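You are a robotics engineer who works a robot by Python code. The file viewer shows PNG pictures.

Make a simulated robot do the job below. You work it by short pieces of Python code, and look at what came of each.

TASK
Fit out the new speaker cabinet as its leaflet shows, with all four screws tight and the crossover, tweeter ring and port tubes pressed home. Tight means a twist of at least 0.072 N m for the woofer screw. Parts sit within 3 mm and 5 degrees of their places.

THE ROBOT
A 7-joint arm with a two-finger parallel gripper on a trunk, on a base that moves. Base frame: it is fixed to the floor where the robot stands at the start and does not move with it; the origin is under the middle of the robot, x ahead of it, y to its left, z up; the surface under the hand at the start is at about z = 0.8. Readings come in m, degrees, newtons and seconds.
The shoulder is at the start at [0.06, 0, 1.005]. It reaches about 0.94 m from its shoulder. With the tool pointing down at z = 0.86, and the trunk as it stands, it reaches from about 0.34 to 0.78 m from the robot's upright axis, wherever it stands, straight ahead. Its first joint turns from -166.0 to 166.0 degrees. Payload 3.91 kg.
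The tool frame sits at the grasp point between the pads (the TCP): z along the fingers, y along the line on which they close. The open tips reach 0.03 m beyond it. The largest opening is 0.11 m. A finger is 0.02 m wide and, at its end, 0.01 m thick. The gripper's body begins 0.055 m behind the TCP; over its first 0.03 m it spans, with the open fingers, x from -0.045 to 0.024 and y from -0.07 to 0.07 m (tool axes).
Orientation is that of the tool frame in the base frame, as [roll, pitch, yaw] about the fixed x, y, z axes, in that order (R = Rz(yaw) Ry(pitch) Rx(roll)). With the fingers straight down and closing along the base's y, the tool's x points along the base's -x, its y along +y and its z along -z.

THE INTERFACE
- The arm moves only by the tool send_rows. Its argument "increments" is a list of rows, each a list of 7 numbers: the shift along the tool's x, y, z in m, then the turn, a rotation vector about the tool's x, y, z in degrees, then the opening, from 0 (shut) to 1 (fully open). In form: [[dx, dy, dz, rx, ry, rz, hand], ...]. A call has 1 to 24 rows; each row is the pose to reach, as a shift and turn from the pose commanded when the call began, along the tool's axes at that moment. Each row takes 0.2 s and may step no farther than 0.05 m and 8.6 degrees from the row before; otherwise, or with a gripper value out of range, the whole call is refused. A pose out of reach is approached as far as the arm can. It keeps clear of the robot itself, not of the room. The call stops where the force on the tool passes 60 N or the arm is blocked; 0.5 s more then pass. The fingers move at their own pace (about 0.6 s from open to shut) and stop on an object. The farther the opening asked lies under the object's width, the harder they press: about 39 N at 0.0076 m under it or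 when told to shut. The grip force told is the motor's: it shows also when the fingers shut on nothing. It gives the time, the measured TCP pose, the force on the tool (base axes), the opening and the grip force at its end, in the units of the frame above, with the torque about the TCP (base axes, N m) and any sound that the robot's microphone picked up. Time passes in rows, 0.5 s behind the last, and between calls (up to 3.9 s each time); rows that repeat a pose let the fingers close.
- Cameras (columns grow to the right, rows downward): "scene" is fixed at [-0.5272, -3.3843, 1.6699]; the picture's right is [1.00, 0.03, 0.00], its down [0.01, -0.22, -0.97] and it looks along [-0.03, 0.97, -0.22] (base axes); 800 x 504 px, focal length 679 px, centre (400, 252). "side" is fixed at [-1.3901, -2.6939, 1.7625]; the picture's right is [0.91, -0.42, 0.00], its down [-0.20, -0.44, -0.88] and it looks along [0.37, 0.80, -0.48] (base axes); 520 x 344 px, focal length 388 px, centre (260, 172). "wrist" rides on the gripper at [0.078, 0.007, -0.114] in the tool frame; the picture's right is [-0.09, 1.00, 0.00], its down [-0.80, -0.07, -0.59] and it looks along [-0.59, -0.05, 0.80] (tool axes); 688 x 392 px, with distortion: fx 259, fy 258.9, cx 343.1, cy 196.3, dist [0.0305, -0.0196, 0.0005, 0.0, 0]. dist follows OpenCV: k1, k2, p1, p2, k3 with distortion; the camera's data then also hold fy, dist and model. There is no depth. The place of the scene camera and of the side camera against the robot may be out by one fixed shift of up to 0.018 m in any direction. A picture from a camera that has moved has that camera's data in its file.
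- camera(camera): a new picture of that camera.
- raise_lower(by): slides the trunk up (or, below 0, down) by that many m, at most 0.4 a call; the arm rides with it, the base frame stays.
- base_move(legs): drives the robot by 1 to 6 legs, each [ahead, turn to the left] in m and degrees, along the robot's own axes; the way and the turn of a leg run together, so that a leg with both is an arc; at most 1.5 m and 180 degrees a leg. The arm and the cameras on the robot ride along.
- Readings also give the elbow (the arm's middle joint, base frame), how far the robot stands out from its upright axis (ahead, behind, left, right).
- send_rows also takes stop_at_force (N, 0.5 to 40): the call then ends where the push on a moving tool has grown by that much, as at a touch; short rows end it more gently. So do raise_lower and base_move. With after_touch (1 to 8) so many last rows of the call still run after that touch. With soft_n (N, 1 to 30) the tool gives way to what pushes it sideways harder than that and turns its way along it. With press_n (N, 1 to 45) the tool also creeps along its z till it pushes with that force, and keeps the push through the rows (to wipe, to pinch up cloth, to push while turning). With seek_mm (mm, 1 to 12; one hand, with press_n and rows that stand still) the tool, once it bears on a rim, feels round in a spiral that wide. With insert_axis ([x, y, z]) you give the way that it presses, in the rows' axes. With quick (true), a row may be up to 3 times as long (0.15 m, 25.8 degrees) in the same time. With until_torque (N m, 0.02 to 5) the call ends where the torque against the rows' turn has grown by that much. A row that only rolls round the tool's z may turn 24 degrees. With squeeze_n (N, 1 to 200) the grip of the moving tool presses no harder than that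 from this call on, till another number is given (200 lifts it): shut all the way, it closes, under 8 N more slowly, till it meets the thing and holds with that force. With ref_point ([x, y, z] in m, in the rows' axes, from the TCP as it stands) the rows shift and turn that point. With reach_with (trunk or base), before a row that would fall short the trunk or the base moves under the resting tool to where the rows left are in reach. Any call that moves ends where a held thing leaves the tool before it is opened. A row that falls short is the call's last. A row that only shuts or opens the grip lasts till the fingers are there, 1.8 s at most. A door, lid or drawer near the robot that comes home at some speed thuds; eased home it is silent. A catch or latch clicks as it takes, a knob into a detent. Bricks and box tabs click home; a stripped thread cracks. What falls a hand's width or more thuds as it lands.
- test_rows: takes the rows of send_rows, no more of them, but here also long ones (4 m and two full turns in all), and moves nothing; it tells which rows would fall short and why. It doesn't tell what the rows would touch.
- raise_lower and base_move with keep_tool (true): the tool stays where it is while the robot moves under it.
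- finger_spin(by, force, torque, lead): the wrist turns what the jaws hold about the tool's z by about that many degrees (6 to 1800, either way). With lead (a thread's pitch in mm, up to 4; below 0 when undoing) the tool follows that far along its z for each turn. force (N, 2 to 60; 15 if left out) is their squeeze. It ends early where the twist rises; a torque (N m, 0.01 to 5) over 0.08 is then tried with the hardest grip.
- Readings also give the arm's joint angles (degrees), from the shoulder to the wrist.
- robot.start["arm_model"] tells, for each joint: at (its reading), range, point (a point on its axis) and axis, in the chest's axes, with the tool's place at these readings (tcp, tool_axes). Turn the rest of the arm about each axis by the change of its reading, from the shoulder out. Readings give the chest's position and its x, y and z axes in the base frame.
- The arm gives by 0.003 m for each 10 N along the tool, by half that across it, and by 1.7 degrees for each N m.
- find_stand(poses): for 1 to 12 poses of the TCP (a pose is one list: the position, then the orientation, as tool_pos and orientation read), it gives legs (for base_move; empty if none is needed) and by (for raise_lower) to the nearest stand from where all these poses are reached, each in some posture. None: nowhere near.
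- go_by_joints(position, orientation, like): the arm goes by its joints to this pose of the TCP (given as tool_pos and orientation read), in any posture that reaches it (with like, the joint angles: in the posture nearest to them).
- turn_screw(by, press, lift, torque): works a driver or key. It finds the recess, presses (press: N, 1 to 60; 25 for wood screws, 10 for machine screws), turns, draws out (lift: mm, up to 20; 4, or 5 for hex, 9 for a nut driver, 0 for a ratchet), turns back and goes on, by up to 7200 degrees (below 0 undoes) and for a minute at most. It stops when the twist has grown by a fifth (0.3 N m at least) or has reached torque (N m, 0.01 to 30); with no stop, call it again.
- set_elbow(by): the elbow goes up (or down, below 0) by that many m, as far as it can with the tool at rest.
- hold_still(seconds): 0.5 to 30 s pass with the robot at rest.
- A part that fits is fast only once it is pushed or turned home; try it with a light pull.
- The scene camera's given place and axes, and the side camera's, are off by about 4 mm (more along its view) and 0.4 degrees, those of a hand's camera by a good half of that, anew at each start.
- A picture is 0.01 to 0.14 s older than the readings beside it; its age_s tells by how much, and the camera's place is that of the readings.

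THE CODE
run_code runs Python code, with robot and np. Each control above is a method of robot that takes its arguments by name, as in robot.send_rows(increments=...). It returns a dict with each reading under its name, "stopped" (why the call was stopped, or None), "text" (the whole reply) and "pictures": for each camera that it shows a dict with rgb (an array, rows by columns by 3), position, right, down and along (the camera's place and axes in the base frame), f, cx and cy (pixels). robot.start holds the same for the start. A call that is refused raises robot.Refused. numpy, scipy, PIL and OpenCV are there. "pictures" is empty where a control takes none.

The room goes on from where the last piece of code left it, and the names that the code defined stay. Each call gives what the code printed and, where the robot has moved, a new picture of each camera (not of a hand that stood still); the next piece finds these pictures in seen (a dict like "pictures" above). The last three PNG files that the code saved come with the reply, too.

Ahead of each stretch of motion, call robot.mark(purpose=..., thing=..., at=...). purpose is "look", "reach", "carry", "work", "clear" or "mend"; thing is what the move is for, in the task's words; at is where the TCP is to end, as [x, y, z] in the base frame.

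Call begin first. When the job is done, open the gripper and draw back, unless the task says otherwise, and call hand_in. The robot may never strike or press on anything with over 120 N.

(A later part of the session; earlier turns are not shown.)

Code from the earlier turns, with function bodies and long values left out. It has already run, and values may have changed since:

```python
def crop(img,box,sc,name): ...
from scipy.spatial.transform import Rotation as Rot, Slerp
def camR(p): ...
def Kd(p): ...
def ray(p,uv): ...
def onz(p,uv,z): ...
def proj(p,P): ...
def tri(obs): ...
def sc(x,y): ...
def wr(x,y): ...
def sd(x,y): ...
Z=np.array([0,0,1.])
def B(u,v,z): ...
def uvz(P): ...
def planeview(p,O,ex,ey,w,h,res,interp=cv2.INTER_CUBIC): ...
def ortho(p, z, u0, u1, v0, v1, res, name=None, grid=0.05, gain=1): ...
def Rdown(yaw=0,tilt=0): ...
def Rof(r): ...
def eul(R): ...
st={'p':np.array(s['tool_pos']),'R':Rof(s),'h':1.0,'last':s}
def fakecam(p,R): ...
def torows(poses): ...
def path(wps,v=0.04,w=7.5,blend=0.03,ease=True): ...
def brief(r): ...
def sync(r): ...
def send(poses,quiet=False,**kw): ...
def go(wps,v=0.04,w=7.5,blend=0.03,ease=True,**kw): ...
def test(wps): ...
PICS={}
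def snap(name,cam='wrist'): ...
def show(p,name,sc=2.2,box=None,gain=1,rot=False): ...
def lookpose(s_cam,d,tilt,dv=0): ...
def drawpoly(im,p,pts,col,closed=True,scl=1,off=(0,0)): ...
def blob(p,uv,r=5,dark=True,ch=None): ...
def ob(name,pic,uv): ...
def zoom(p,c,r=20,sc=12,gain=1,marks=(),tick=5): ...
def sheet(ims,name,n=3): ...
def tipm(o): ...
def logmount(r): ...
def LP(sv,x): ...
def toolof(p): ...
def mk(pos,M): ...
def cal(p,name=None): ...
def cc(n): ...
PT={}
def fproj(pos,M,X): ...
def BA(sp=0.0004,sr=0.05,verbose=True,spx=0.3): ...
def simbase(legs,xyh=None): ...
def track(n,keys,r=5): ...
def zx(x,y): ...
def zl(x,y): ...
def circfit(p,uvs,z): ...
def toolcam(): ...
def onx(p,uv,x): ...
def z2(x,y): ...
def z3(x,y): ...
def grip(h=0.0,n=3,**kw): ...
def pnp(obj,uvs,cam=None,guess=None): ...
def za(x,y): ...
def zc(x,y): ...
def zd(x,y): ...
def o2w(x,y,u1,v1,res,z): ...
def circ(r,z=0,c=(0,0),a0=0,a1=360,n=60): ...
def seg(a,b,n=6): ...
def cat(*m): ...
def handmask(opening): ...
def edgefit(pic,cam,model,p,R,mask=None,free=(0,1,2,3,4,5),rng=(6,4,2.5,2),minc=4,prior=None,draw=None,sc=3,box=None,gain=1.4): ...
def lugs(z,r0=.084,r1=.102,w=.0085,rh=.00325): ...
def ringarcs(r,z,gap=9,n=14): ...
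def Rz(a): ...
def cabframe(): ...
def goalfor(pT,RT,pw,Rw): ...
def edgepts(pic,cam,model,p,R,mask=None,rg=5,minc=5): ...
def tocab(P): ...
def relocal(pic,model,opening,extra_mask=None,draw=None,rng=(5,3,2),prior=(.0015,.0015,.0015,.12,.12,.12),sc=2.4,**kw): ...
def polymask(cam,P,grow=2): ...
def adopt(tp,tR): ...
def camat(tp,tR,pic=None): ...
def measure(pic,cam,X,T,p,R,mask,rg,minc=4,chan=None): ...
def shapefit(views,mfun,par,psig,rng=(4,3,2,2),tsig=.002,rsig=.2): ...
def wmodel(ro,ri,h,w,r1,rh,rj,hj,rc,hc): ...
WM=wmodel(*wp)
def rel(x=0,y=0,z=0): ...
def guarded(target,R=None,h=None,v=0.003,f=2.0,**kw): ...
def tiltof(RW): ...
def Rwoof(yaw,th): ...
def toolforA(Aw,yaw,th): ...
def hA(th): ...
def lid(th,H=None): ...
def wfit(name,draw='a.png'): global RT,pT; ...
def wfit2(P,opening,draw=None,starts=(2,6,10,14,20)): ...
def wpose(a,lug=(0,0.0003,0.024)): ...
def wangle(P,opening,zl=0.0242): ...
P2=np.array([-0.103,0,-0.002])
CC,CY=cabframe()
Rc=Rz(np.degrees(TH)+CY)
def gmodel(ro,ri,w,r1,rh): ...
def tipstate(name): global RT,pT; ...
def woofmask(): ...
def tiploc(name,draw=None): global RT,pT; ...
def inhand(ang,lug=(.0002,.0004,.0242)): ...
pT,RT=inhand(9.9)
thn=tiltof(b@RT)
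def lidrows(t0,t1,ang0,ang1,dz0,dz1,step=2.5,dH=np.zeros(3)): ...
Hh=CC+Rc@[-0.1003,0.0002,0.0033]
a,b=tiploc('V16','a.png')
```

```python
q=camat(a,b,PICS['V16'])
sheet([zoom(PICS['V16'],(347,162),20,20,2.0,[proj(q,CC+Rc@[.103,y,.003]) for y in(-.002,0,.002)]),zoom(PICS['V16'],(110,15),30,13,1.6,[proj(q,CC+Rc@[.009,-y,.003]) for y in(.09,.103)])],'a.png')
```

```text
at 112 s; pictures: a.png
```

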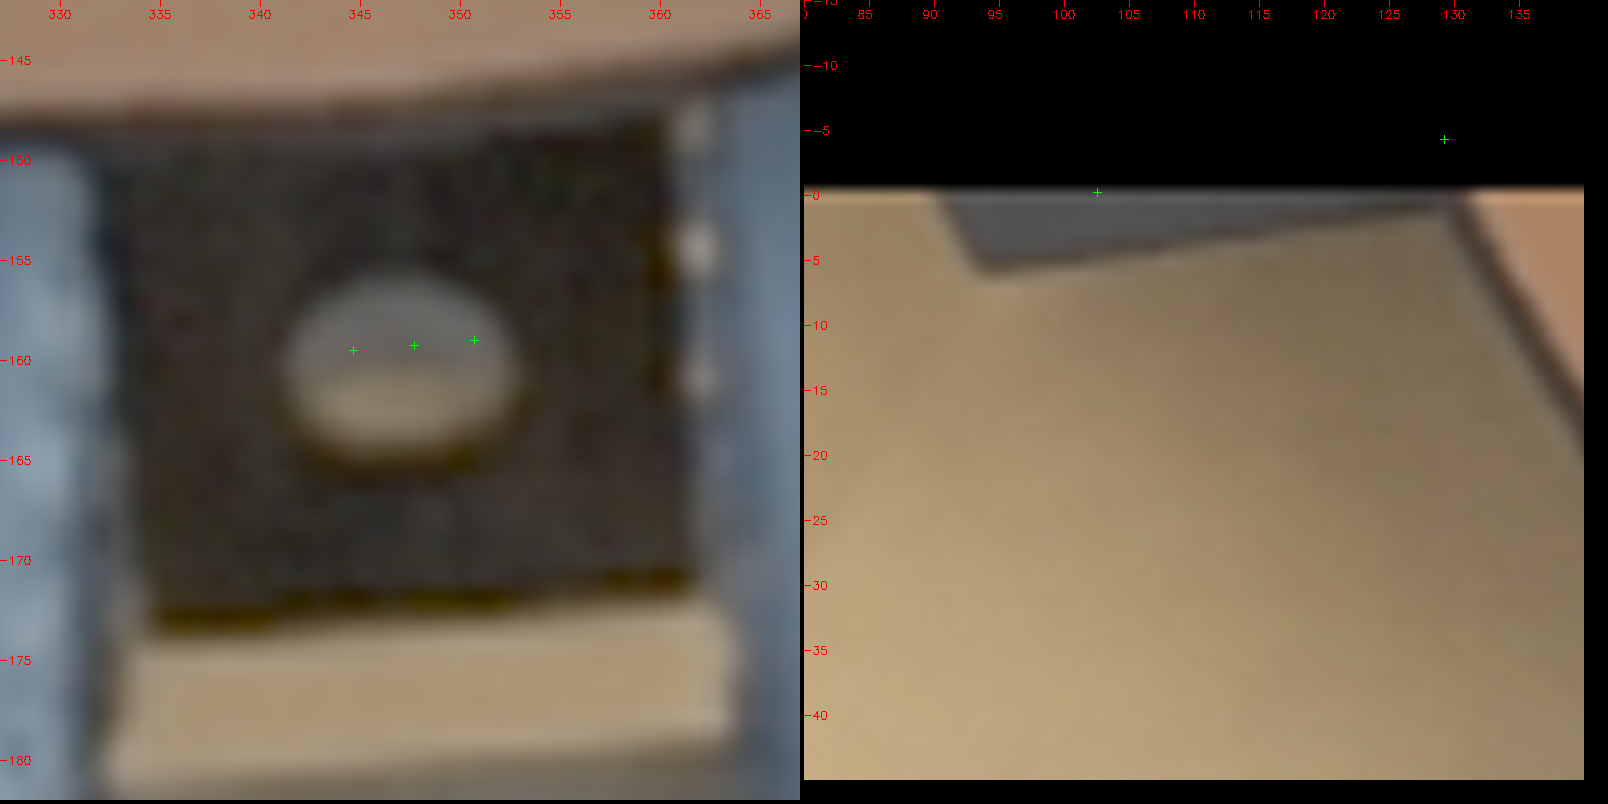

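```python
Hh=CC+Rc@[-0.1018,0.0004,0.0033]
r=send(lidrows(4.5,2.4,1.5,1.0,-0.0012,-0.0012,step=0.7,dH=Rc@[-0.0022,0.0,0.0]))
a,b=tiploc('V17')
print('centre',tocab(a+b@pT),eul(Rc.T@b@RT))
q=camat(a,b,PICS['V17'])
sheet([zoom(PICS['V17'],(347,162),20,20,2.0,[proj(q,CC+Rc@[.103,y,.003]) for y in(-.002,0,.002)]),zoom(PICS['V17'],(110,15),30,13,1.6,[proj(q,CC+Rc@[.009,-y,.003]) for y in(.09,.103)])],'a.png')
```

```text
start mismatch [0. 0. 0.] [0. 0. 0.]
t 112.9 uvz [0.5845 0.1509 0.9849] ori [179.8, 2.2, -162.3] F(uvz) [ 3.8  0.2 -5.2] T(uvz) [0.01 0.05 0.03] open 0.0179 ff 38.9 q [-28.8, 38.9, 53.7, 89.2, -32.6, 66.6, -1.7] | stop: None
   > joints allow a turn about the tool's z of: [200.0, -190.0]
   > stops so far: 1
  in hand lug [ 0.0002 -0.0004  0.0238] [-177.82   -0.42  179.72] 0.29 91
reloc: tool [0.585  0.1496 0.9847] minus cmd (mm) [ 2.1  0.6 -2. ] rot vs cmd (uvz) [ 0.15 -0.73  0.29] rms 0.11 51
V17 tip [-101.7   -0.6    2.8] theta 1.71 y axis [-0.0059  0.9991  0.0413] lug [95.2  0.3 10.7]
centre [ 0.0012 -0.0002  0.0079] [ 2.3666 -1.7109  0.266 ]
at 113 s; pictures: scene, wrist, side, a.png
```

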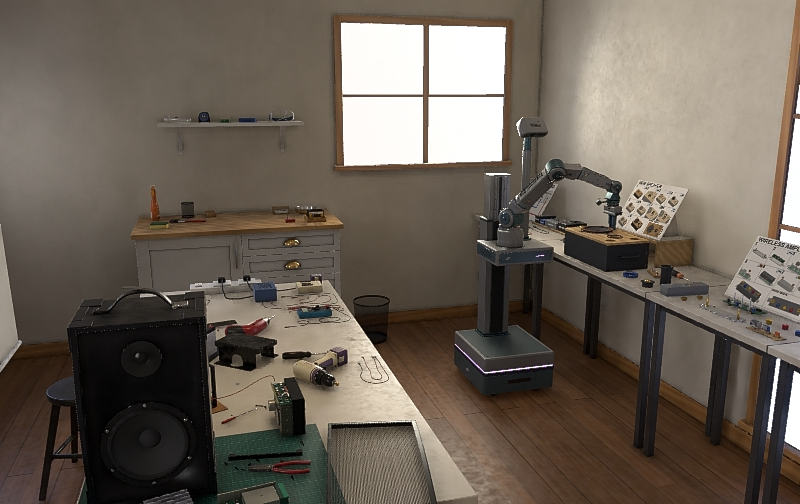

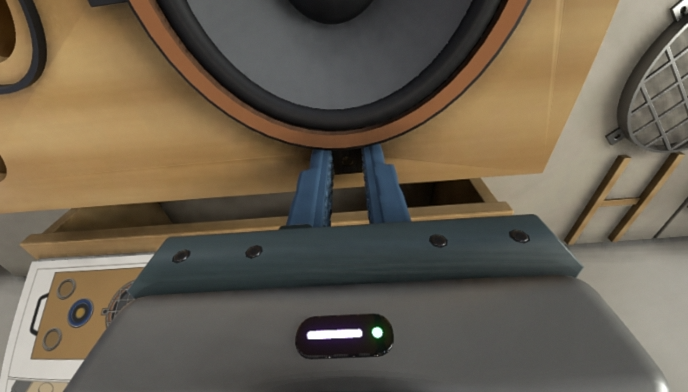

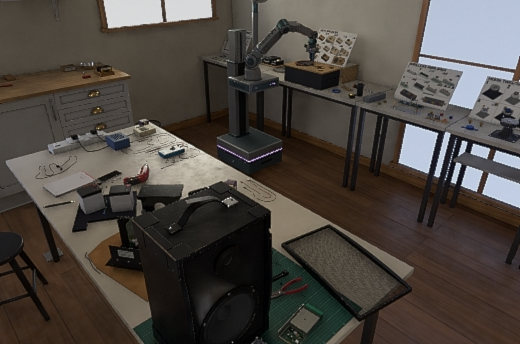

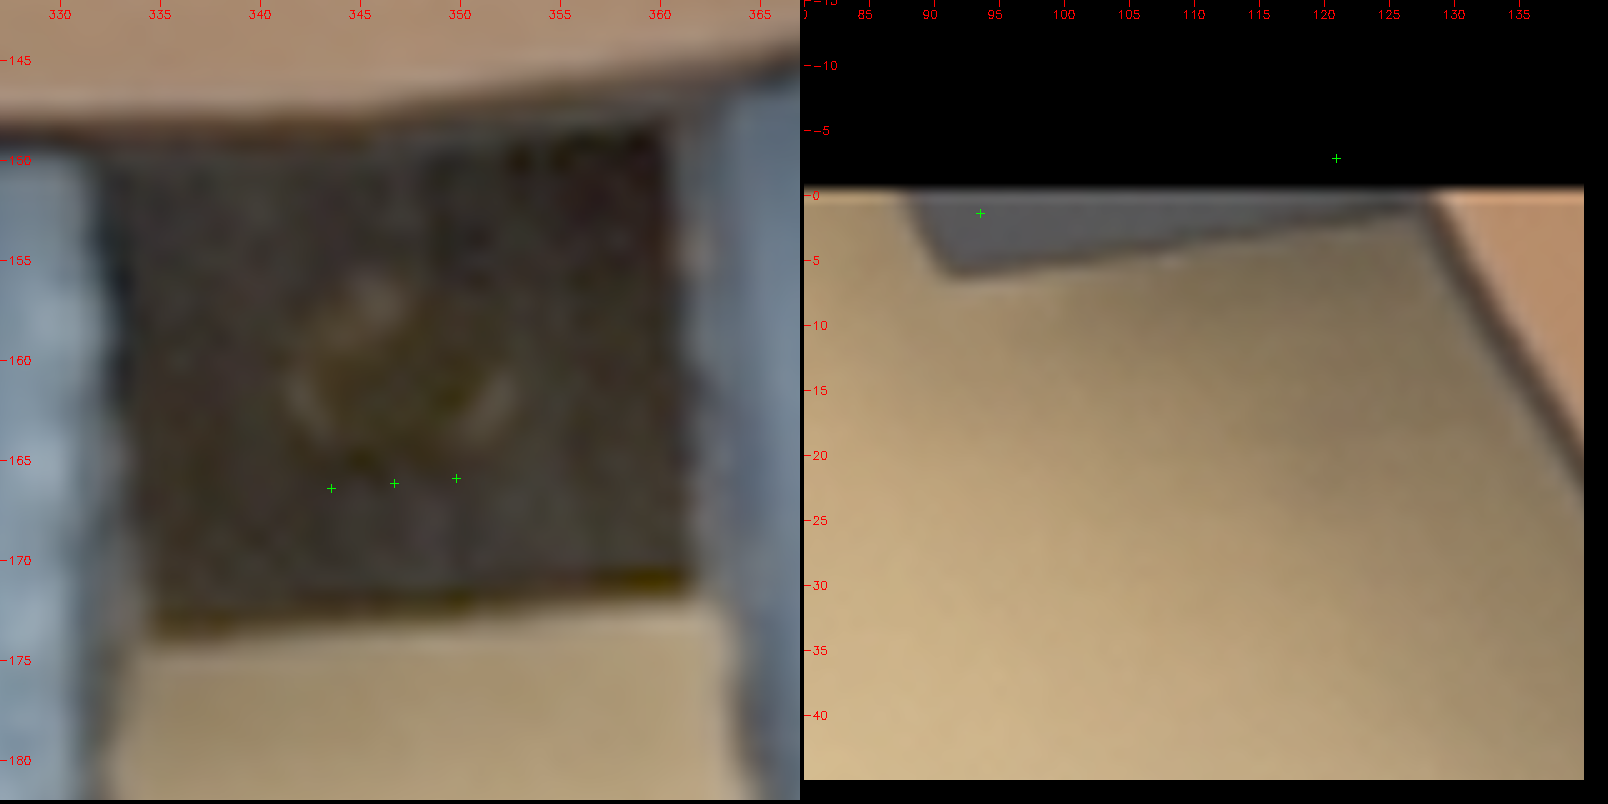

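```python
p0=st['p'].copy()
r=send([(p0+Rc@[-0.0008,-0.0001,0],st['R'],0),(p0+Rc@[-0.0015,-0.0003,-0.0005],st['R'],0)])
a,b=tiploc('V18')
print('centre',tocab(a+b@pT),eul(Rc.T@b@RT))
q=camat(a,b,PICS['V18'])
sheet([zoom(PICS['V18'],(347,162),20,20,2.4,[proj(q,CC+Rc@[.103,y,.003]) for y in(-.002,0,.002)]),zoom(PICS['V18'],(110,15),30,13,1.6,[proj(q,CC+Rc@[.009,-y,.003]) for y in(.09,.103)])],'a.png')
```

```text
t 113.3 uvz [0.584  0.1506 0.9849] ori [179.8, 2.2, -162.4] F(uvz) [ 2.8  0.8 -5. ] T(uvz) [-0.03  0.04  0.  ] open 0.0179 ff 39.2 q [-28.7, 38.8, 53.7, 89.3, -32.5, 66.5, -1.7] | stop: None
   > joints allow a turn about the tool's z of: [200.0, -190.0]
   > stops so far: 1
  in hand lug [ 0.0002 -0.0002  0.0238] [-178.1    -0.41  179.69] 0.29 92
reloc: tool [0.5849 0.1493 0.9846] minus cmd (mm) [ 3.5  0.7 -1.7] rot vs cmd (uvz) [ 0.1  -0.5   0.14] rms 0.14 55
V18 tip [-101.9   -0.2    3.4] theta 1.5 y axis [-0.0036  0.9994  0.0357] lug [95.   0.2 10.5]
centre [ 0.001  -0.      0.0081] [ 2.0464 -1.4973  0.1525]
at 113 s; pictures: scene, wrist, side, a.png
```

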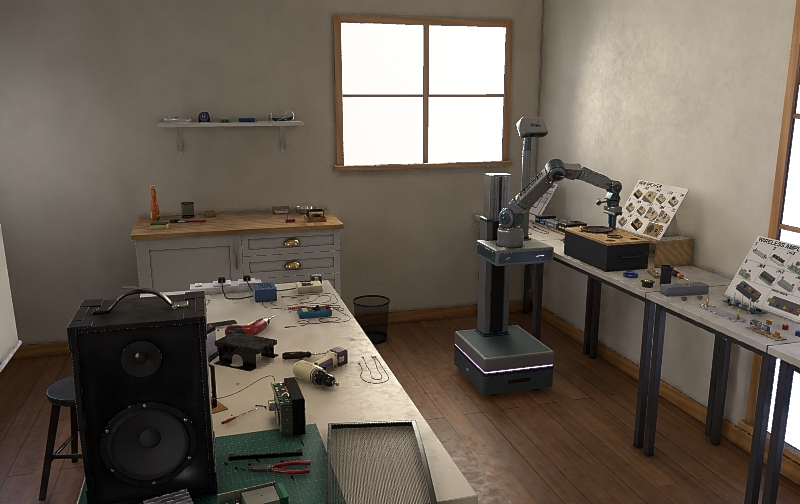

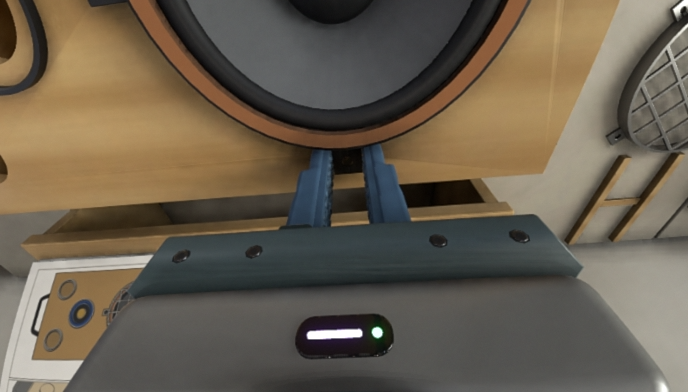

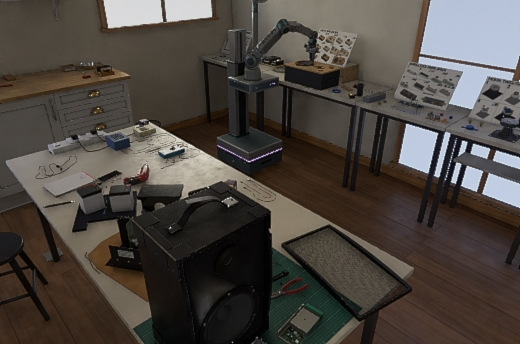

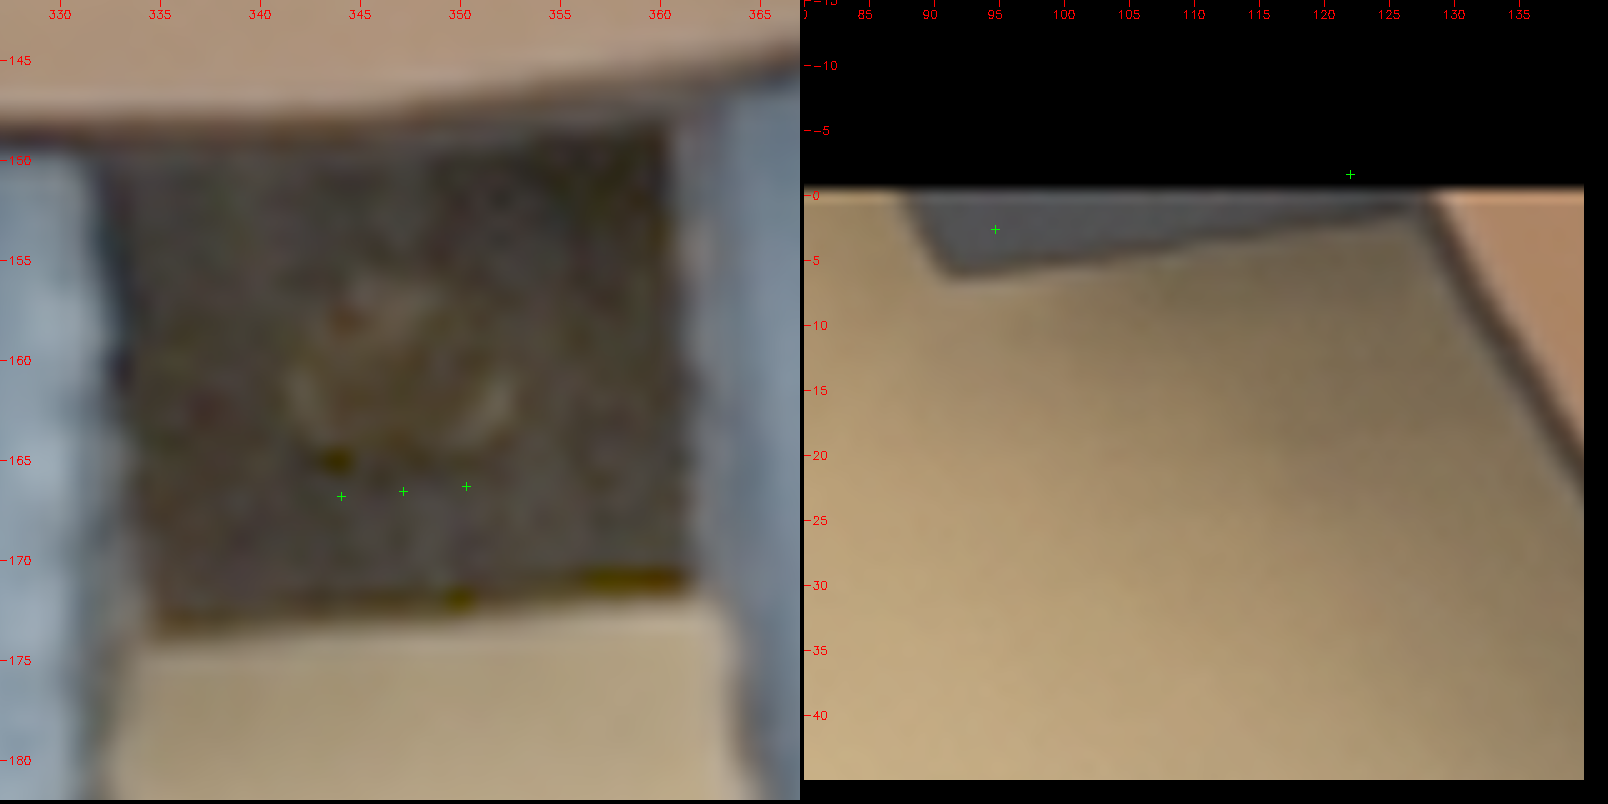

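```python
a,b=tiploc('V19')
print('centre',tocab(a+b@pT),eul(Rc.T@b@RT),uvz(toolof(PICS['V18'])[0]),uvz(toolof(PICS['V19'])[0]),PICS['V19']['age_s'])
print(np.abs(PICS['V19']['rgb'].astype(float)-PICS['V18']['rgb']).mean())
```

```text
in hand lug [ 0.0002 -0.0003  0.0238] [-177.96   -0.42  179.72] 0.3 92
reloc: tool [0.5846 0.1493 0.9846] minus cmd (mm) [ 3.2  0.7 -1.7] rot vs cmd (uvz) [ 0.15 -0.77  0.2 ] rms 0.08 53
V19 tip [-102.1   -0.5    2.6] theta 1.76 y axis [-0.0044  0.9992  0.039 ] lug [94.8  0.1 10.6]
centre [ 0.0008 -0.0002  0.0077] [ 2.2355 -1.7564  0.1827] [0.5847 0.15   0.9838] [0.5847 0.15   0.9838] 0.039
3.8126779781680114
at 113 s; pictures: none, as the robot has not moved
```

```python
r=guarded(st['p']+Rc@[-0.0008,0,-0.0065],v=0.0012,f=4.0)
a,b=tiploc('V20')
print('centre',tocab(a+b@pT),eul(Rc.T@b@RT))
q=camat(a,b,PICS['V20'])
sheet([zoom(PICS['V20'],(347,162),20,20,2.4,[proj(q,CC+Rc@[.103,y,.003]) for y in(-.002,0,.002)]),zoom(PICS['V20'],(110,15),30,13,1.6,[proj(q,CC+Rc@[.009,-y,.003]) for y in(.09,.103)])],'a.png')
```

```text
t 114.5 uvz [0.5834 0.1508 0.9836] ori [179.8, 2.3, -162.3] F(uvz) [ 1.2  0.5 -5. ] T(uvz) [-0.01 -0.06  0.01] open 0.0179 ff 39.1 q [-28.7, 38.7, 53.6, 89.6, -32.5, 66.2, -1.7] | stop: stopped in row 3: the force on the tool changed by as much as was asked; the commanded pose now lies on the row's line, as far along as the tool got
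   > joints allow a turn about the tool's z of: [200.0, -190.0]
   > stops so far: 1
   > stopped in row 3: the force on the tool changed by as much as was asked; the commanded pose now lies on the row's line, as far along as the tool got
  in hand lug [ 0.0001 -0.      0.0238] [-178.4    -0.66  179.69] 0.32 92
reloc: tool [0.5842 0.1495 0.984 ] minus cmd (mm) [3.1 0.9 0.1] rot vs cmd (uvz) [ 0.08 -0.88  0.19] rms 0.09 52
V20 tip [-102.4   -0.1    2.4] theta 1.62 y axis [-0.0043  0.9995  0.03  ] lug [94.5  0.5 10. ]
centre [0.0005 0.0002 0.0073] [ 1.7202 -1.6243  0.1968]
at 114 s; pictures: scene, wrist, side, a.png
```

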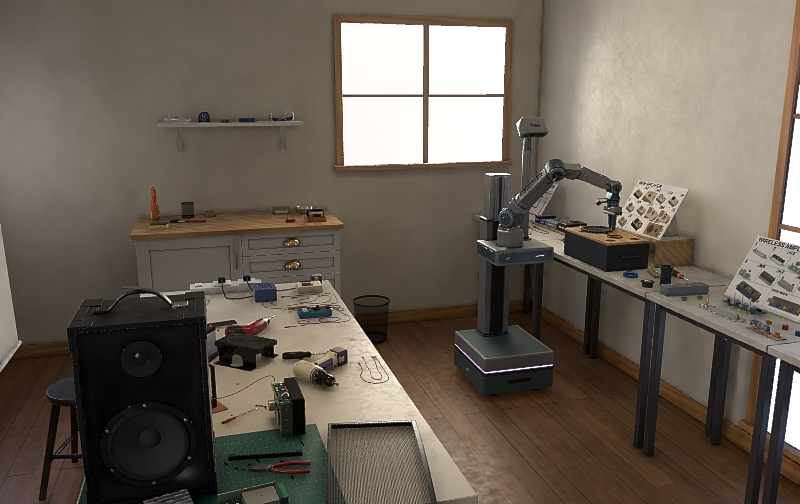

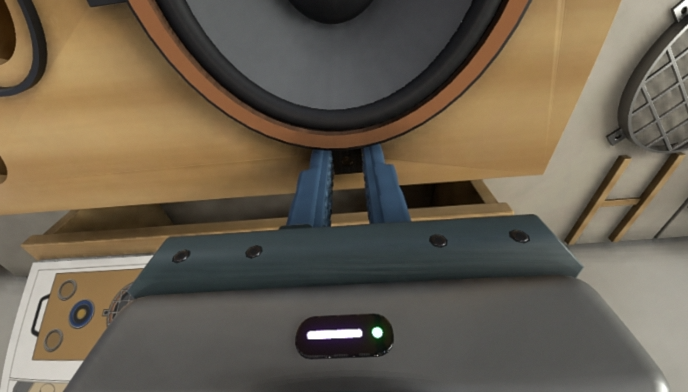

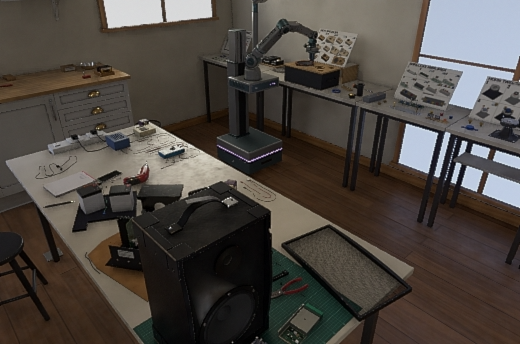

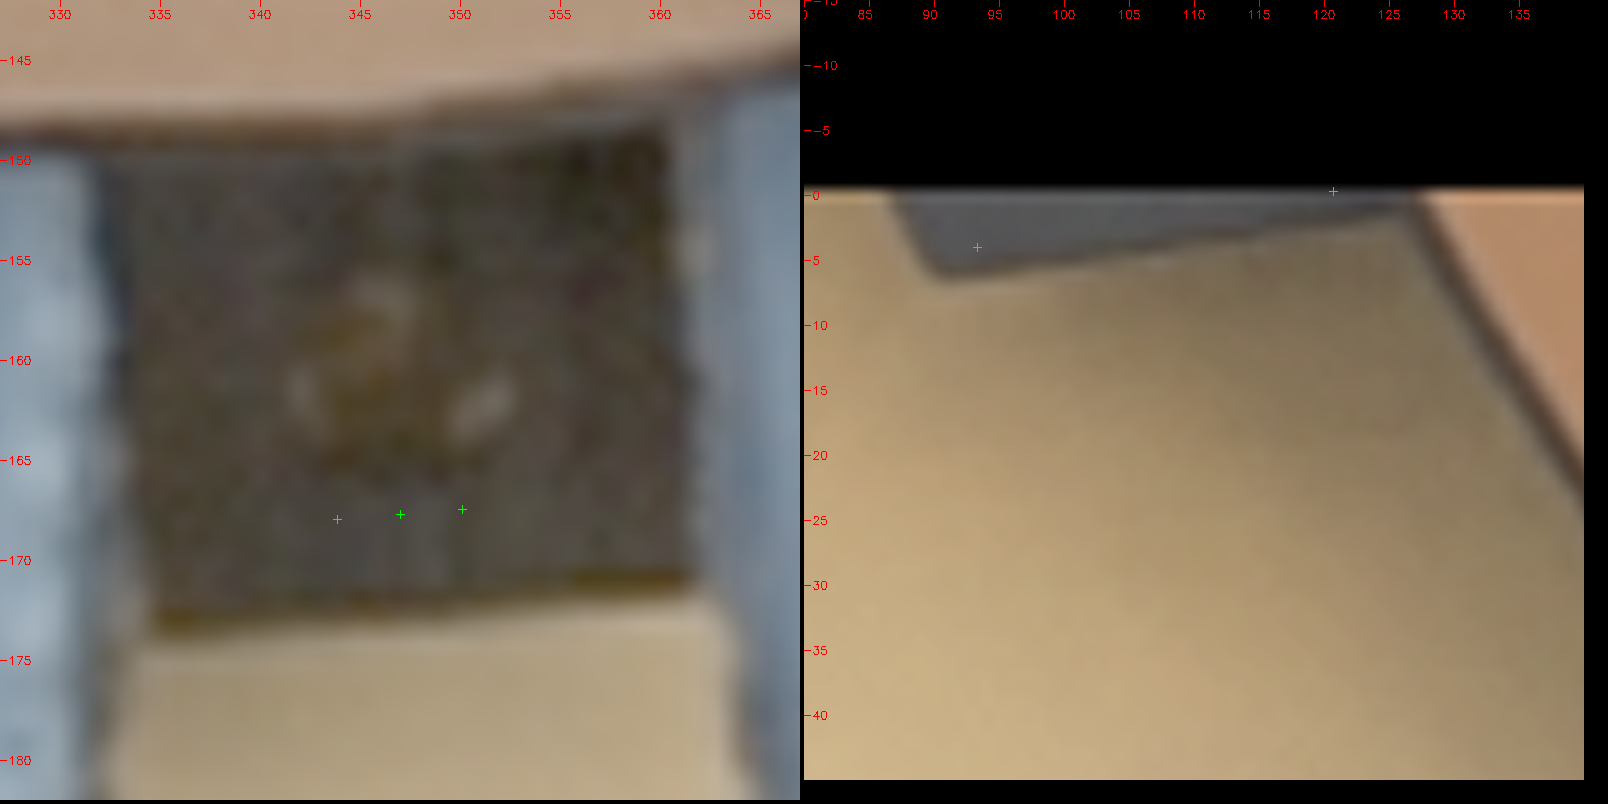

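```python
r=grip(0,4,squeeze_n=3)
a,b=tiploc('V21')
print('centre',tocab(a+b@pT),eul(Rc.T@b@RT))
sheet([zoom(PICS['V21'],(347,162),25,16,2.4),zoom(PICS['V21'],(110,15),30,13,1.6)],'a.png')
```

```text
t 115.4 uvz [0.583  0.1504 0.984 ] ori [179.7, 1.9, -162.4] F(uvz) [ 0.5 -0.7 -5.1] T(uvz) [-0.   -0.04 -0.02] open 0.0178 ff 4.0 q [-28.9, 38.8, 53.5, 89.2, -32.5, 66.8, -1.7] | stop: None
   > mean force: [2.02, 0.3, -4.51]
   > joints allow a turn about the tool's z of: [200.0, -190.0]
   > stops so far: 1
  in hand lug [0.0003 0.0004 0.0238] [-178.18    1.09  179.44] 0.24 87
reloc: tool [0.5837 0.1491 0.9844] minus cmd (mm) [2.6 0.5 0.5] rot vs cmd (uvz) [ 0.08 -0.41  0.13] rms 0.11 55
V21 tip [-103.    -0.7   -1.6] theta 2.91 y axis [-0.0084  0.9994  0.0339] lug [93.6  0.5 10.4]
centre [-0.0003 -0.0001  0.0056] [ 1.9424 -2.9097  0.3806]
at 115 s; pictures: scene, wrist, side, a.png
```

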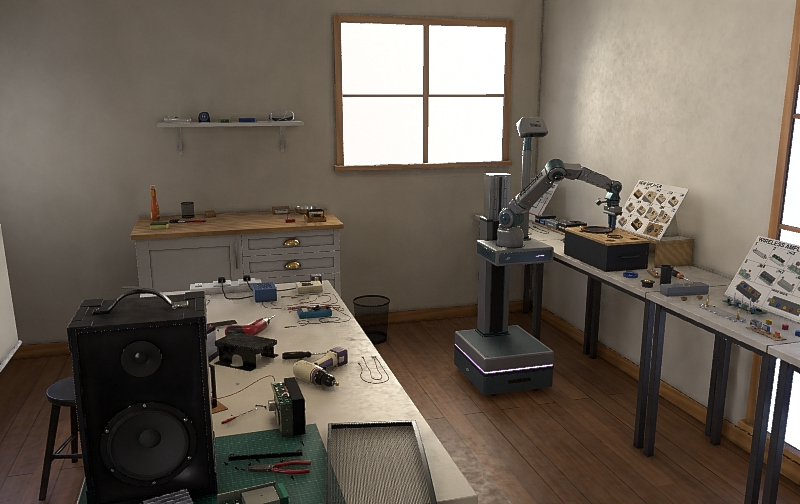

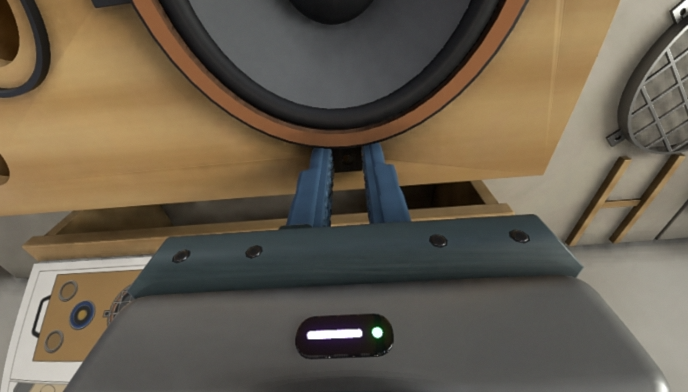

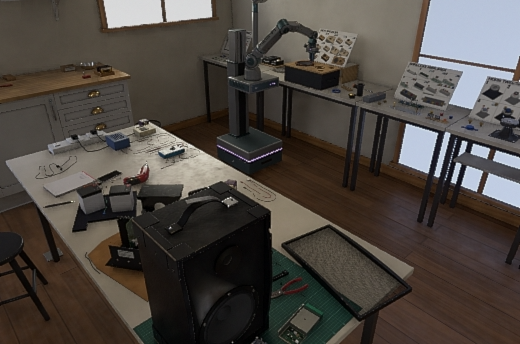

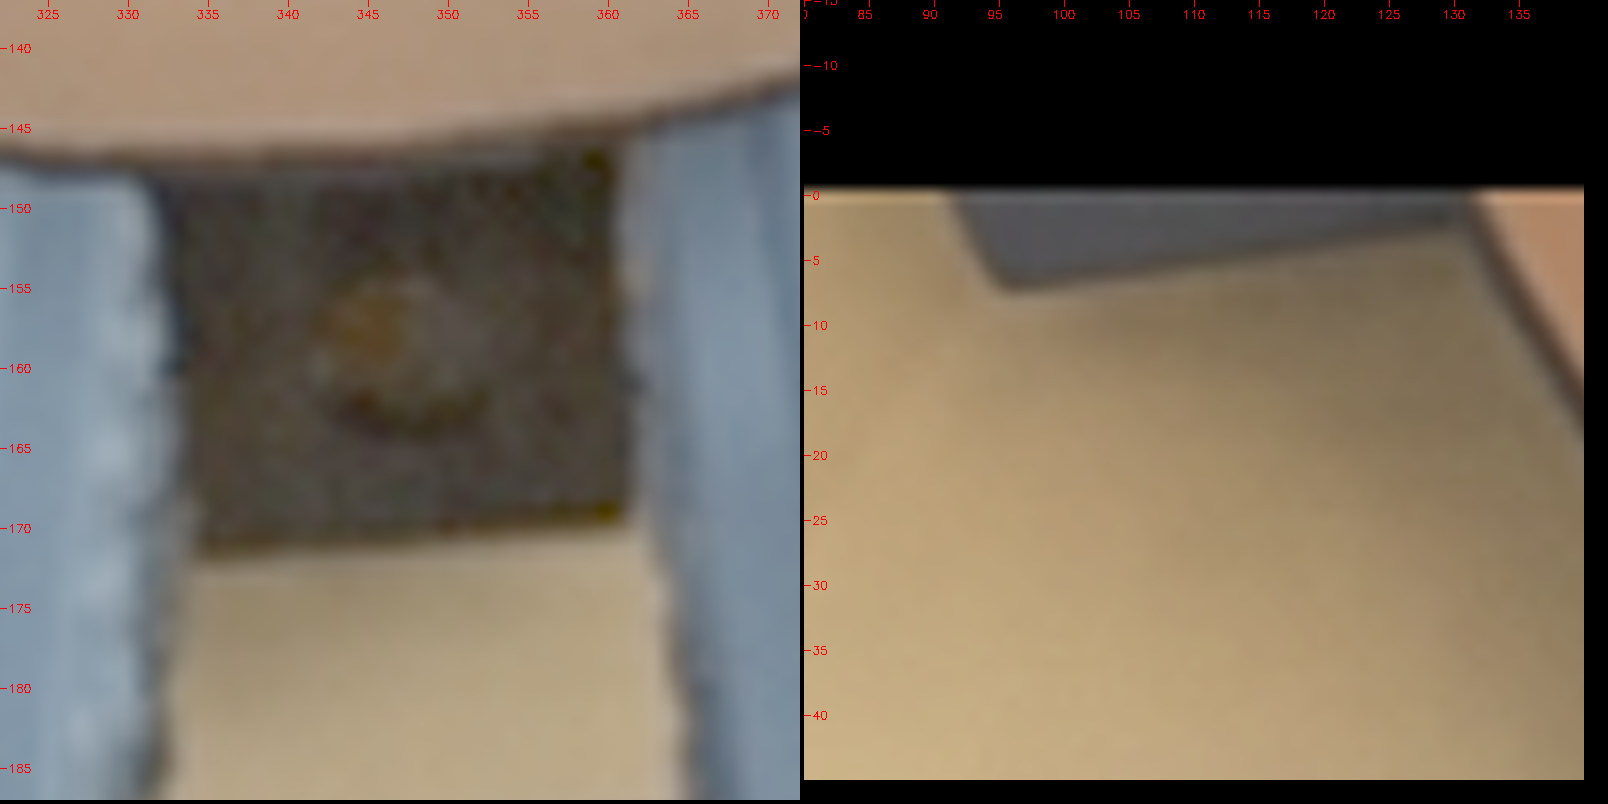

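```python
r=grip(0,3,squeeze_n=1)
robot.mark(purpose='clear',thing='woofer',at=list(B(0.50,0.20,1.07)))
p0=st['p'].copy();Rk=st['R']
r=send([(p0,Rk,0.2),(p0,Rk,0.25),(p0,Rk,0.25)],squeeze_n=200)
go([(p0+0.025*Z,Rk,0.26),(B(0.475,0.19,1.07),Rdown(8,-3),0.3)],v=0.03,blend=0.015)
V22=snap('V22');show(V22,'a.png',2.4,gain=1.5)
```

```text
t 116.1 uvz [0.5836 0.1514 0.9837] ori [179.7, 1.9, -162.4] F(uvz) [ 1.4 -0.6 -4. ] T(uvz) [-0.02 -0.07  0.01] open 0.0178 ff 3.7 q [-28.9, 38.8, 53.5, 89.3, -32.5, 66.8, -1.7] | stop: None
   > mean force: [1.69, 0.59, -4.26]
   > joints allow a turn about the tool's z of: [200.0, -190.0]
   > stops so far: 1
t 117.3 uvz [0.5825 0.1505 0.9832] ori [179.8, 1.7, -162.3] F(uvz) [ 1.4 -0.4 -0.1] T(uvz) [-0.   -0.04  0.04] open 0.027 ff 0.2 q [-28.9, 38.9, 53.4, 89.2, -32.4, 67.0, -1.8] | stop: None
   > mean force: [1.05, 0.36, -0.8]
   > joints allow a turn about the tool's z of: [200.0, -190.0]
   > stops so far: 1
t 119.3 uvz [0.4753 0.1895 1.0702] ori [179.8, -2.7, -154.7] F(uvz) [-0.   0.2  0.3] T(uvz) [0.03 0.02 0.03] open 0.0332 ff 0.1 q [-10.4, 19.6, 65.8, 102.0, -19.4, 73.3, -16.3] | stop: None
   > joints allow a turn about the tool's z of: [200.0, -190.0]
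   > stops so far: 1
at 119 s; pictures: scene, wrist, side, a.png
```

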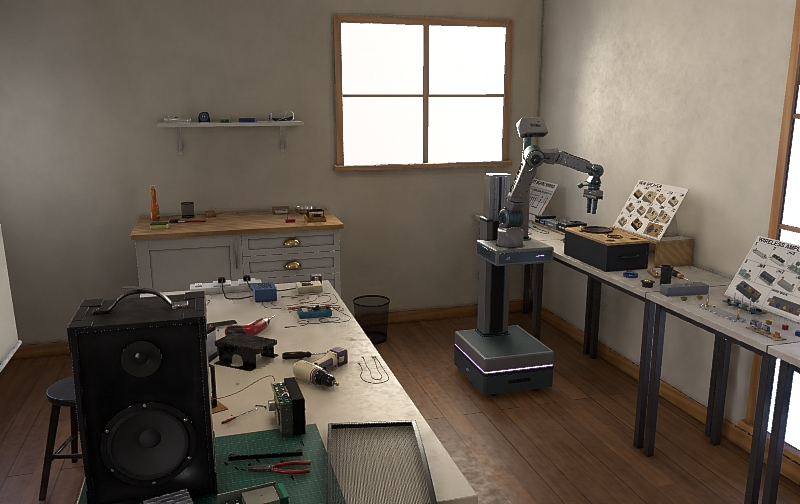

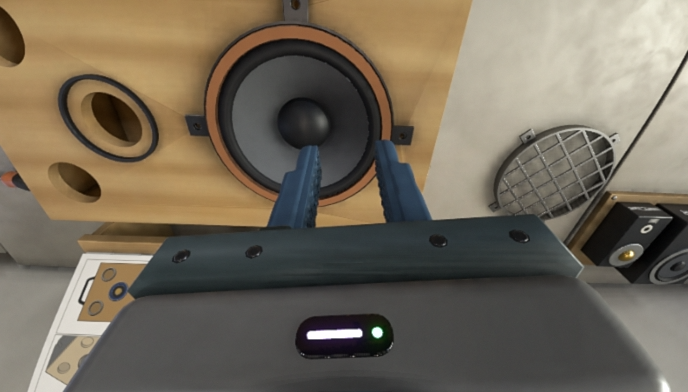

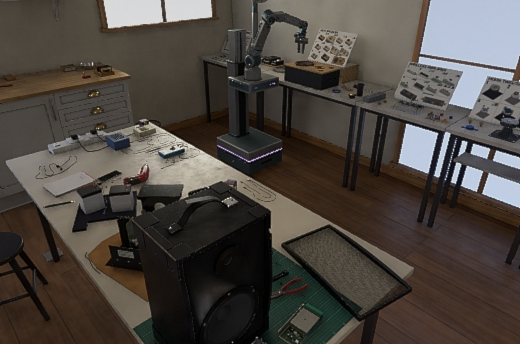

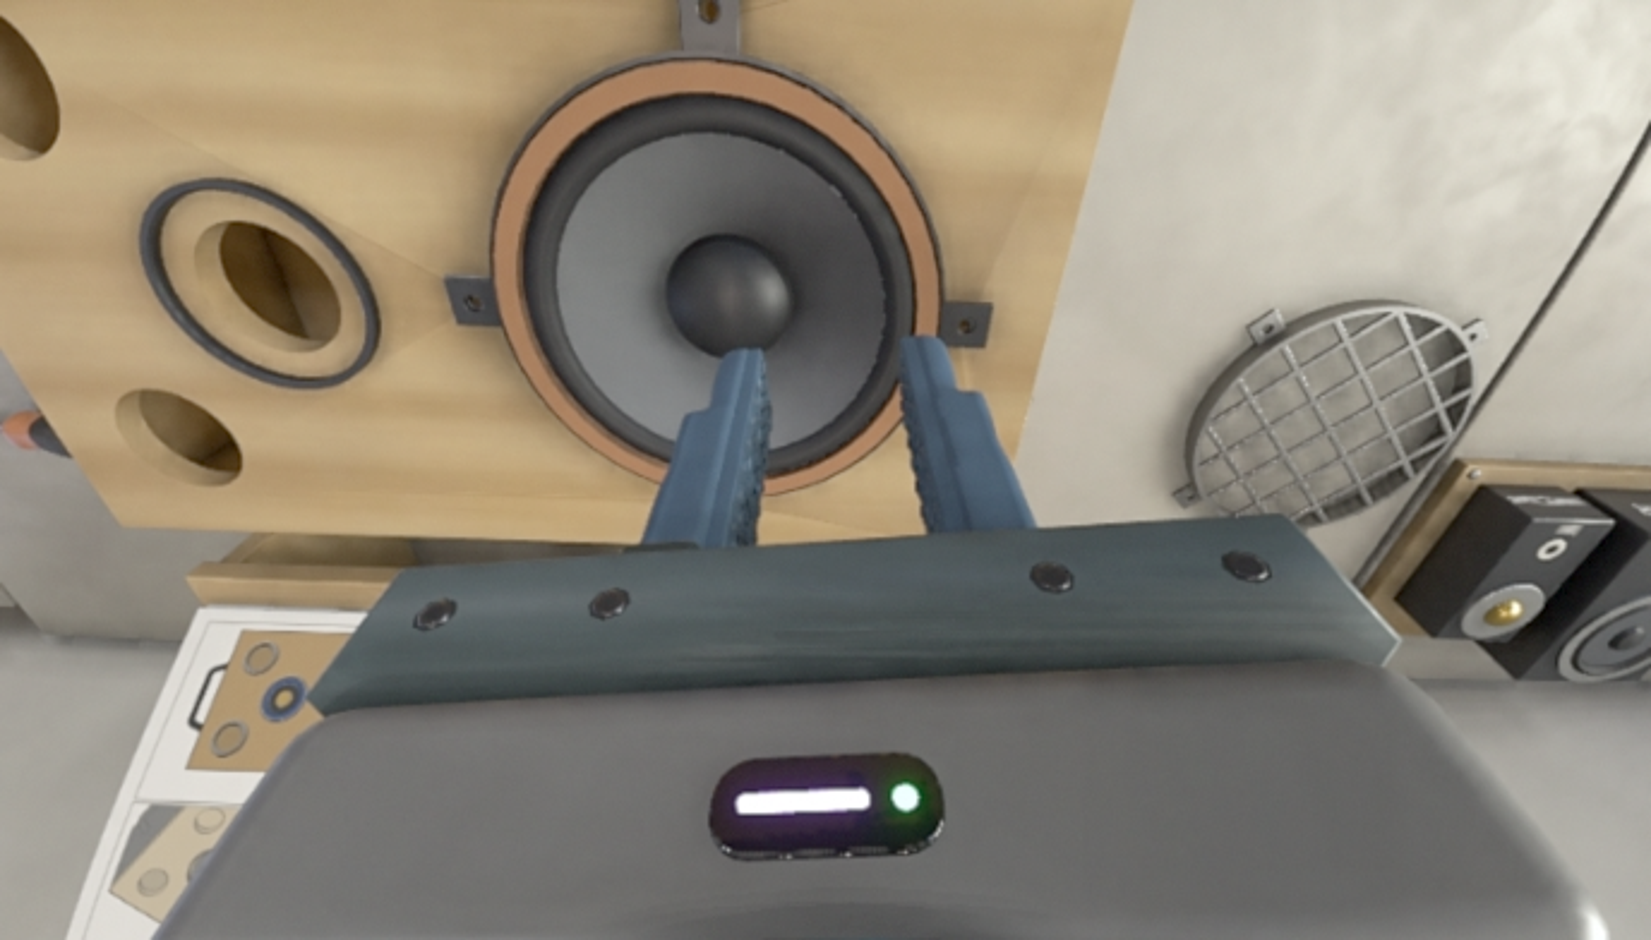

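```python
CM3=cat(seg((.1222,-.3,0),(.1222,.128,0),50),seg((-.12,-.3003,0),(.122,-.3003,0),20),seg((-.12,.1283,0),(.122,.1283,0),30),seg(tocab(PT['lBR']),tocab(PT['lTR']),20))
a,b=relocal(V22,CM3,.033,None,rng=(4,3,2),prior=(.0007,.0007,.0007,.07,.07,.07));q=camat(a,b,V22)
pw,Rww,e,n=edgefit(V22,q,WM,CC+.005*Z,Rc,handmask(.033),draw='b.png',sc=5,rng=(4,3,2),prior=np.array([.003,.003,.003,.3,.3,1]));print(tocab(pw),eul(Rc.T@Rww),e,n)
sheet([zoom(V22,proj(q,PT[k]+.005*Z),20,14,2.0,[proj(q,PT[k]),proj(q,PT[k]+.003*Z),proj(q,PT[k]+.005*Z)]) for k in('hN','hL','hR')],'a.png')
```

```text
reloc: tool [0.475  0.189  1.0717] minus cmd (mm) [ 0.  -1.   1.7] rot vs cmd (uvz) [ 0.24 -0.31  0.09] rms 0.09 61
[-0.0001  0.0003  0.0054] [-0.237  -0.4419 -0.1864] 0.1581287845248604 212
at 119 s; pictures: b.png, a.png
```

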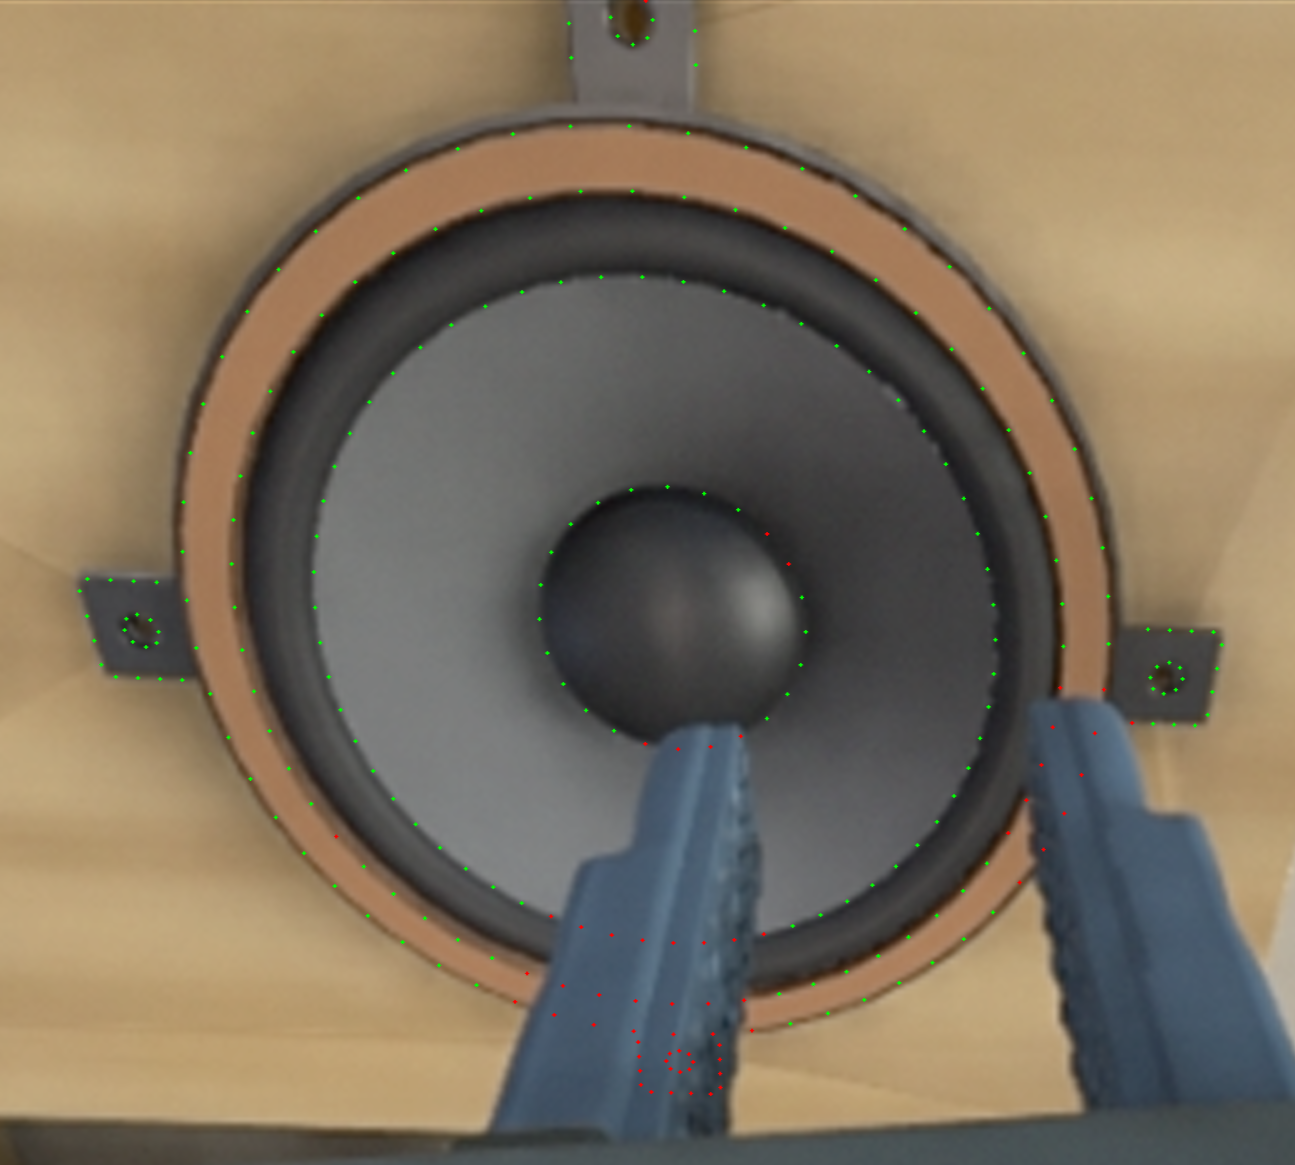

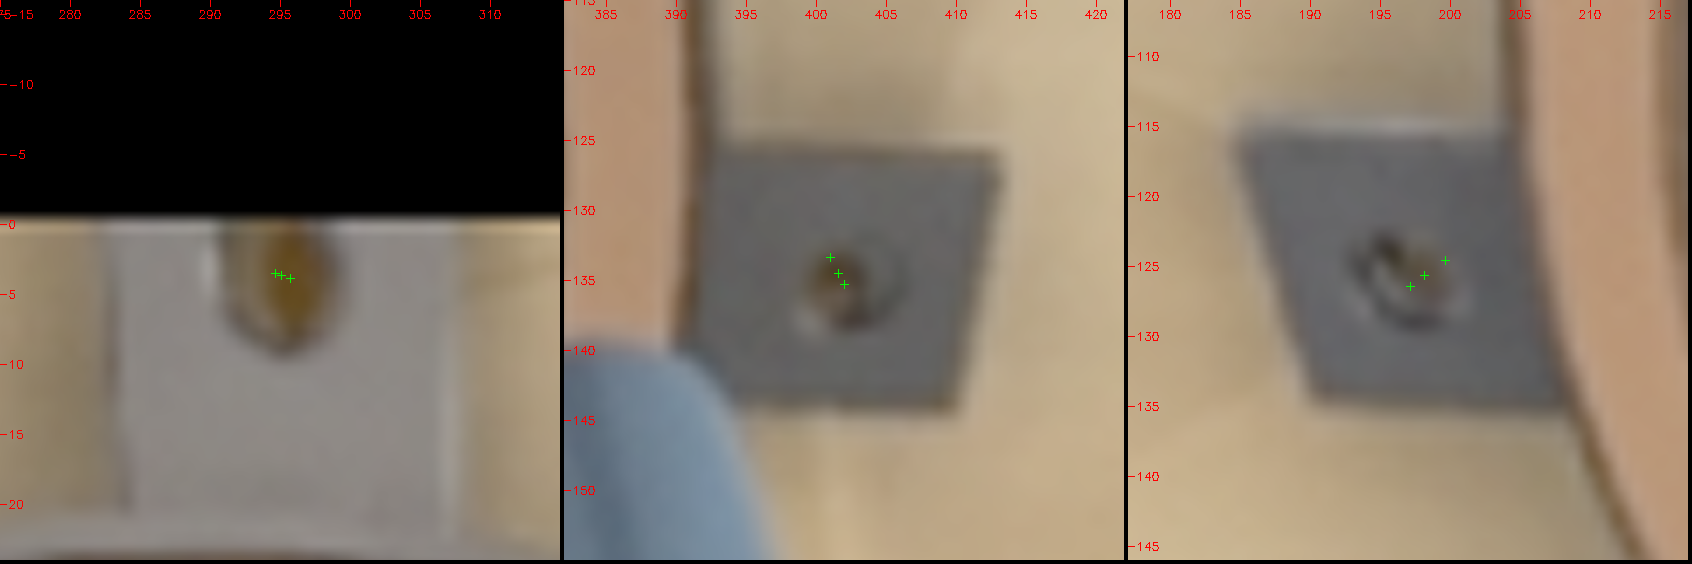

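```python
adopt(a,b)
kc=(PT['k1']+PT['k3'])/2;print(uvz(kc))
R=Rdown(45);p=np.r_[kc[:2],0.905]+0.0135*R[:,0]
robot.mark(purpose='reach',thing='grille',at=list(np.r_[p[:2],0.85]))
w=[(B(0.56,0.44,1.04),Rdown(35),0.6),(p+0.03*Z,R,0.62),(p,R,0.62)]
test(w)
go(w,v=0.035,blend=0.07)
K1=snap('K1');show(K1,'a.png',2.4,gain=1.3)
```

```text
[0.6033 0.5374 0.806 ]
every row is in reach
t 122.6 uvz [0.5944 0.5282 0.9009] ori [179.9, -0.5, -117.7] F(uvz) [ 0.1 -0.3  0.1] T(uvz) [-0.   -0.01  0.01] open 0.067 ff 0.0 q [-67.8, 45.6, 55.8, 97.9, -42.7, 60.9, 3.4] | stop: None
   > joints allow a turn about the tool's z of: [200.0, -190.0]
   > stops so far: 1
at 123 s; pictures: scene, wrist, side, a.png
```

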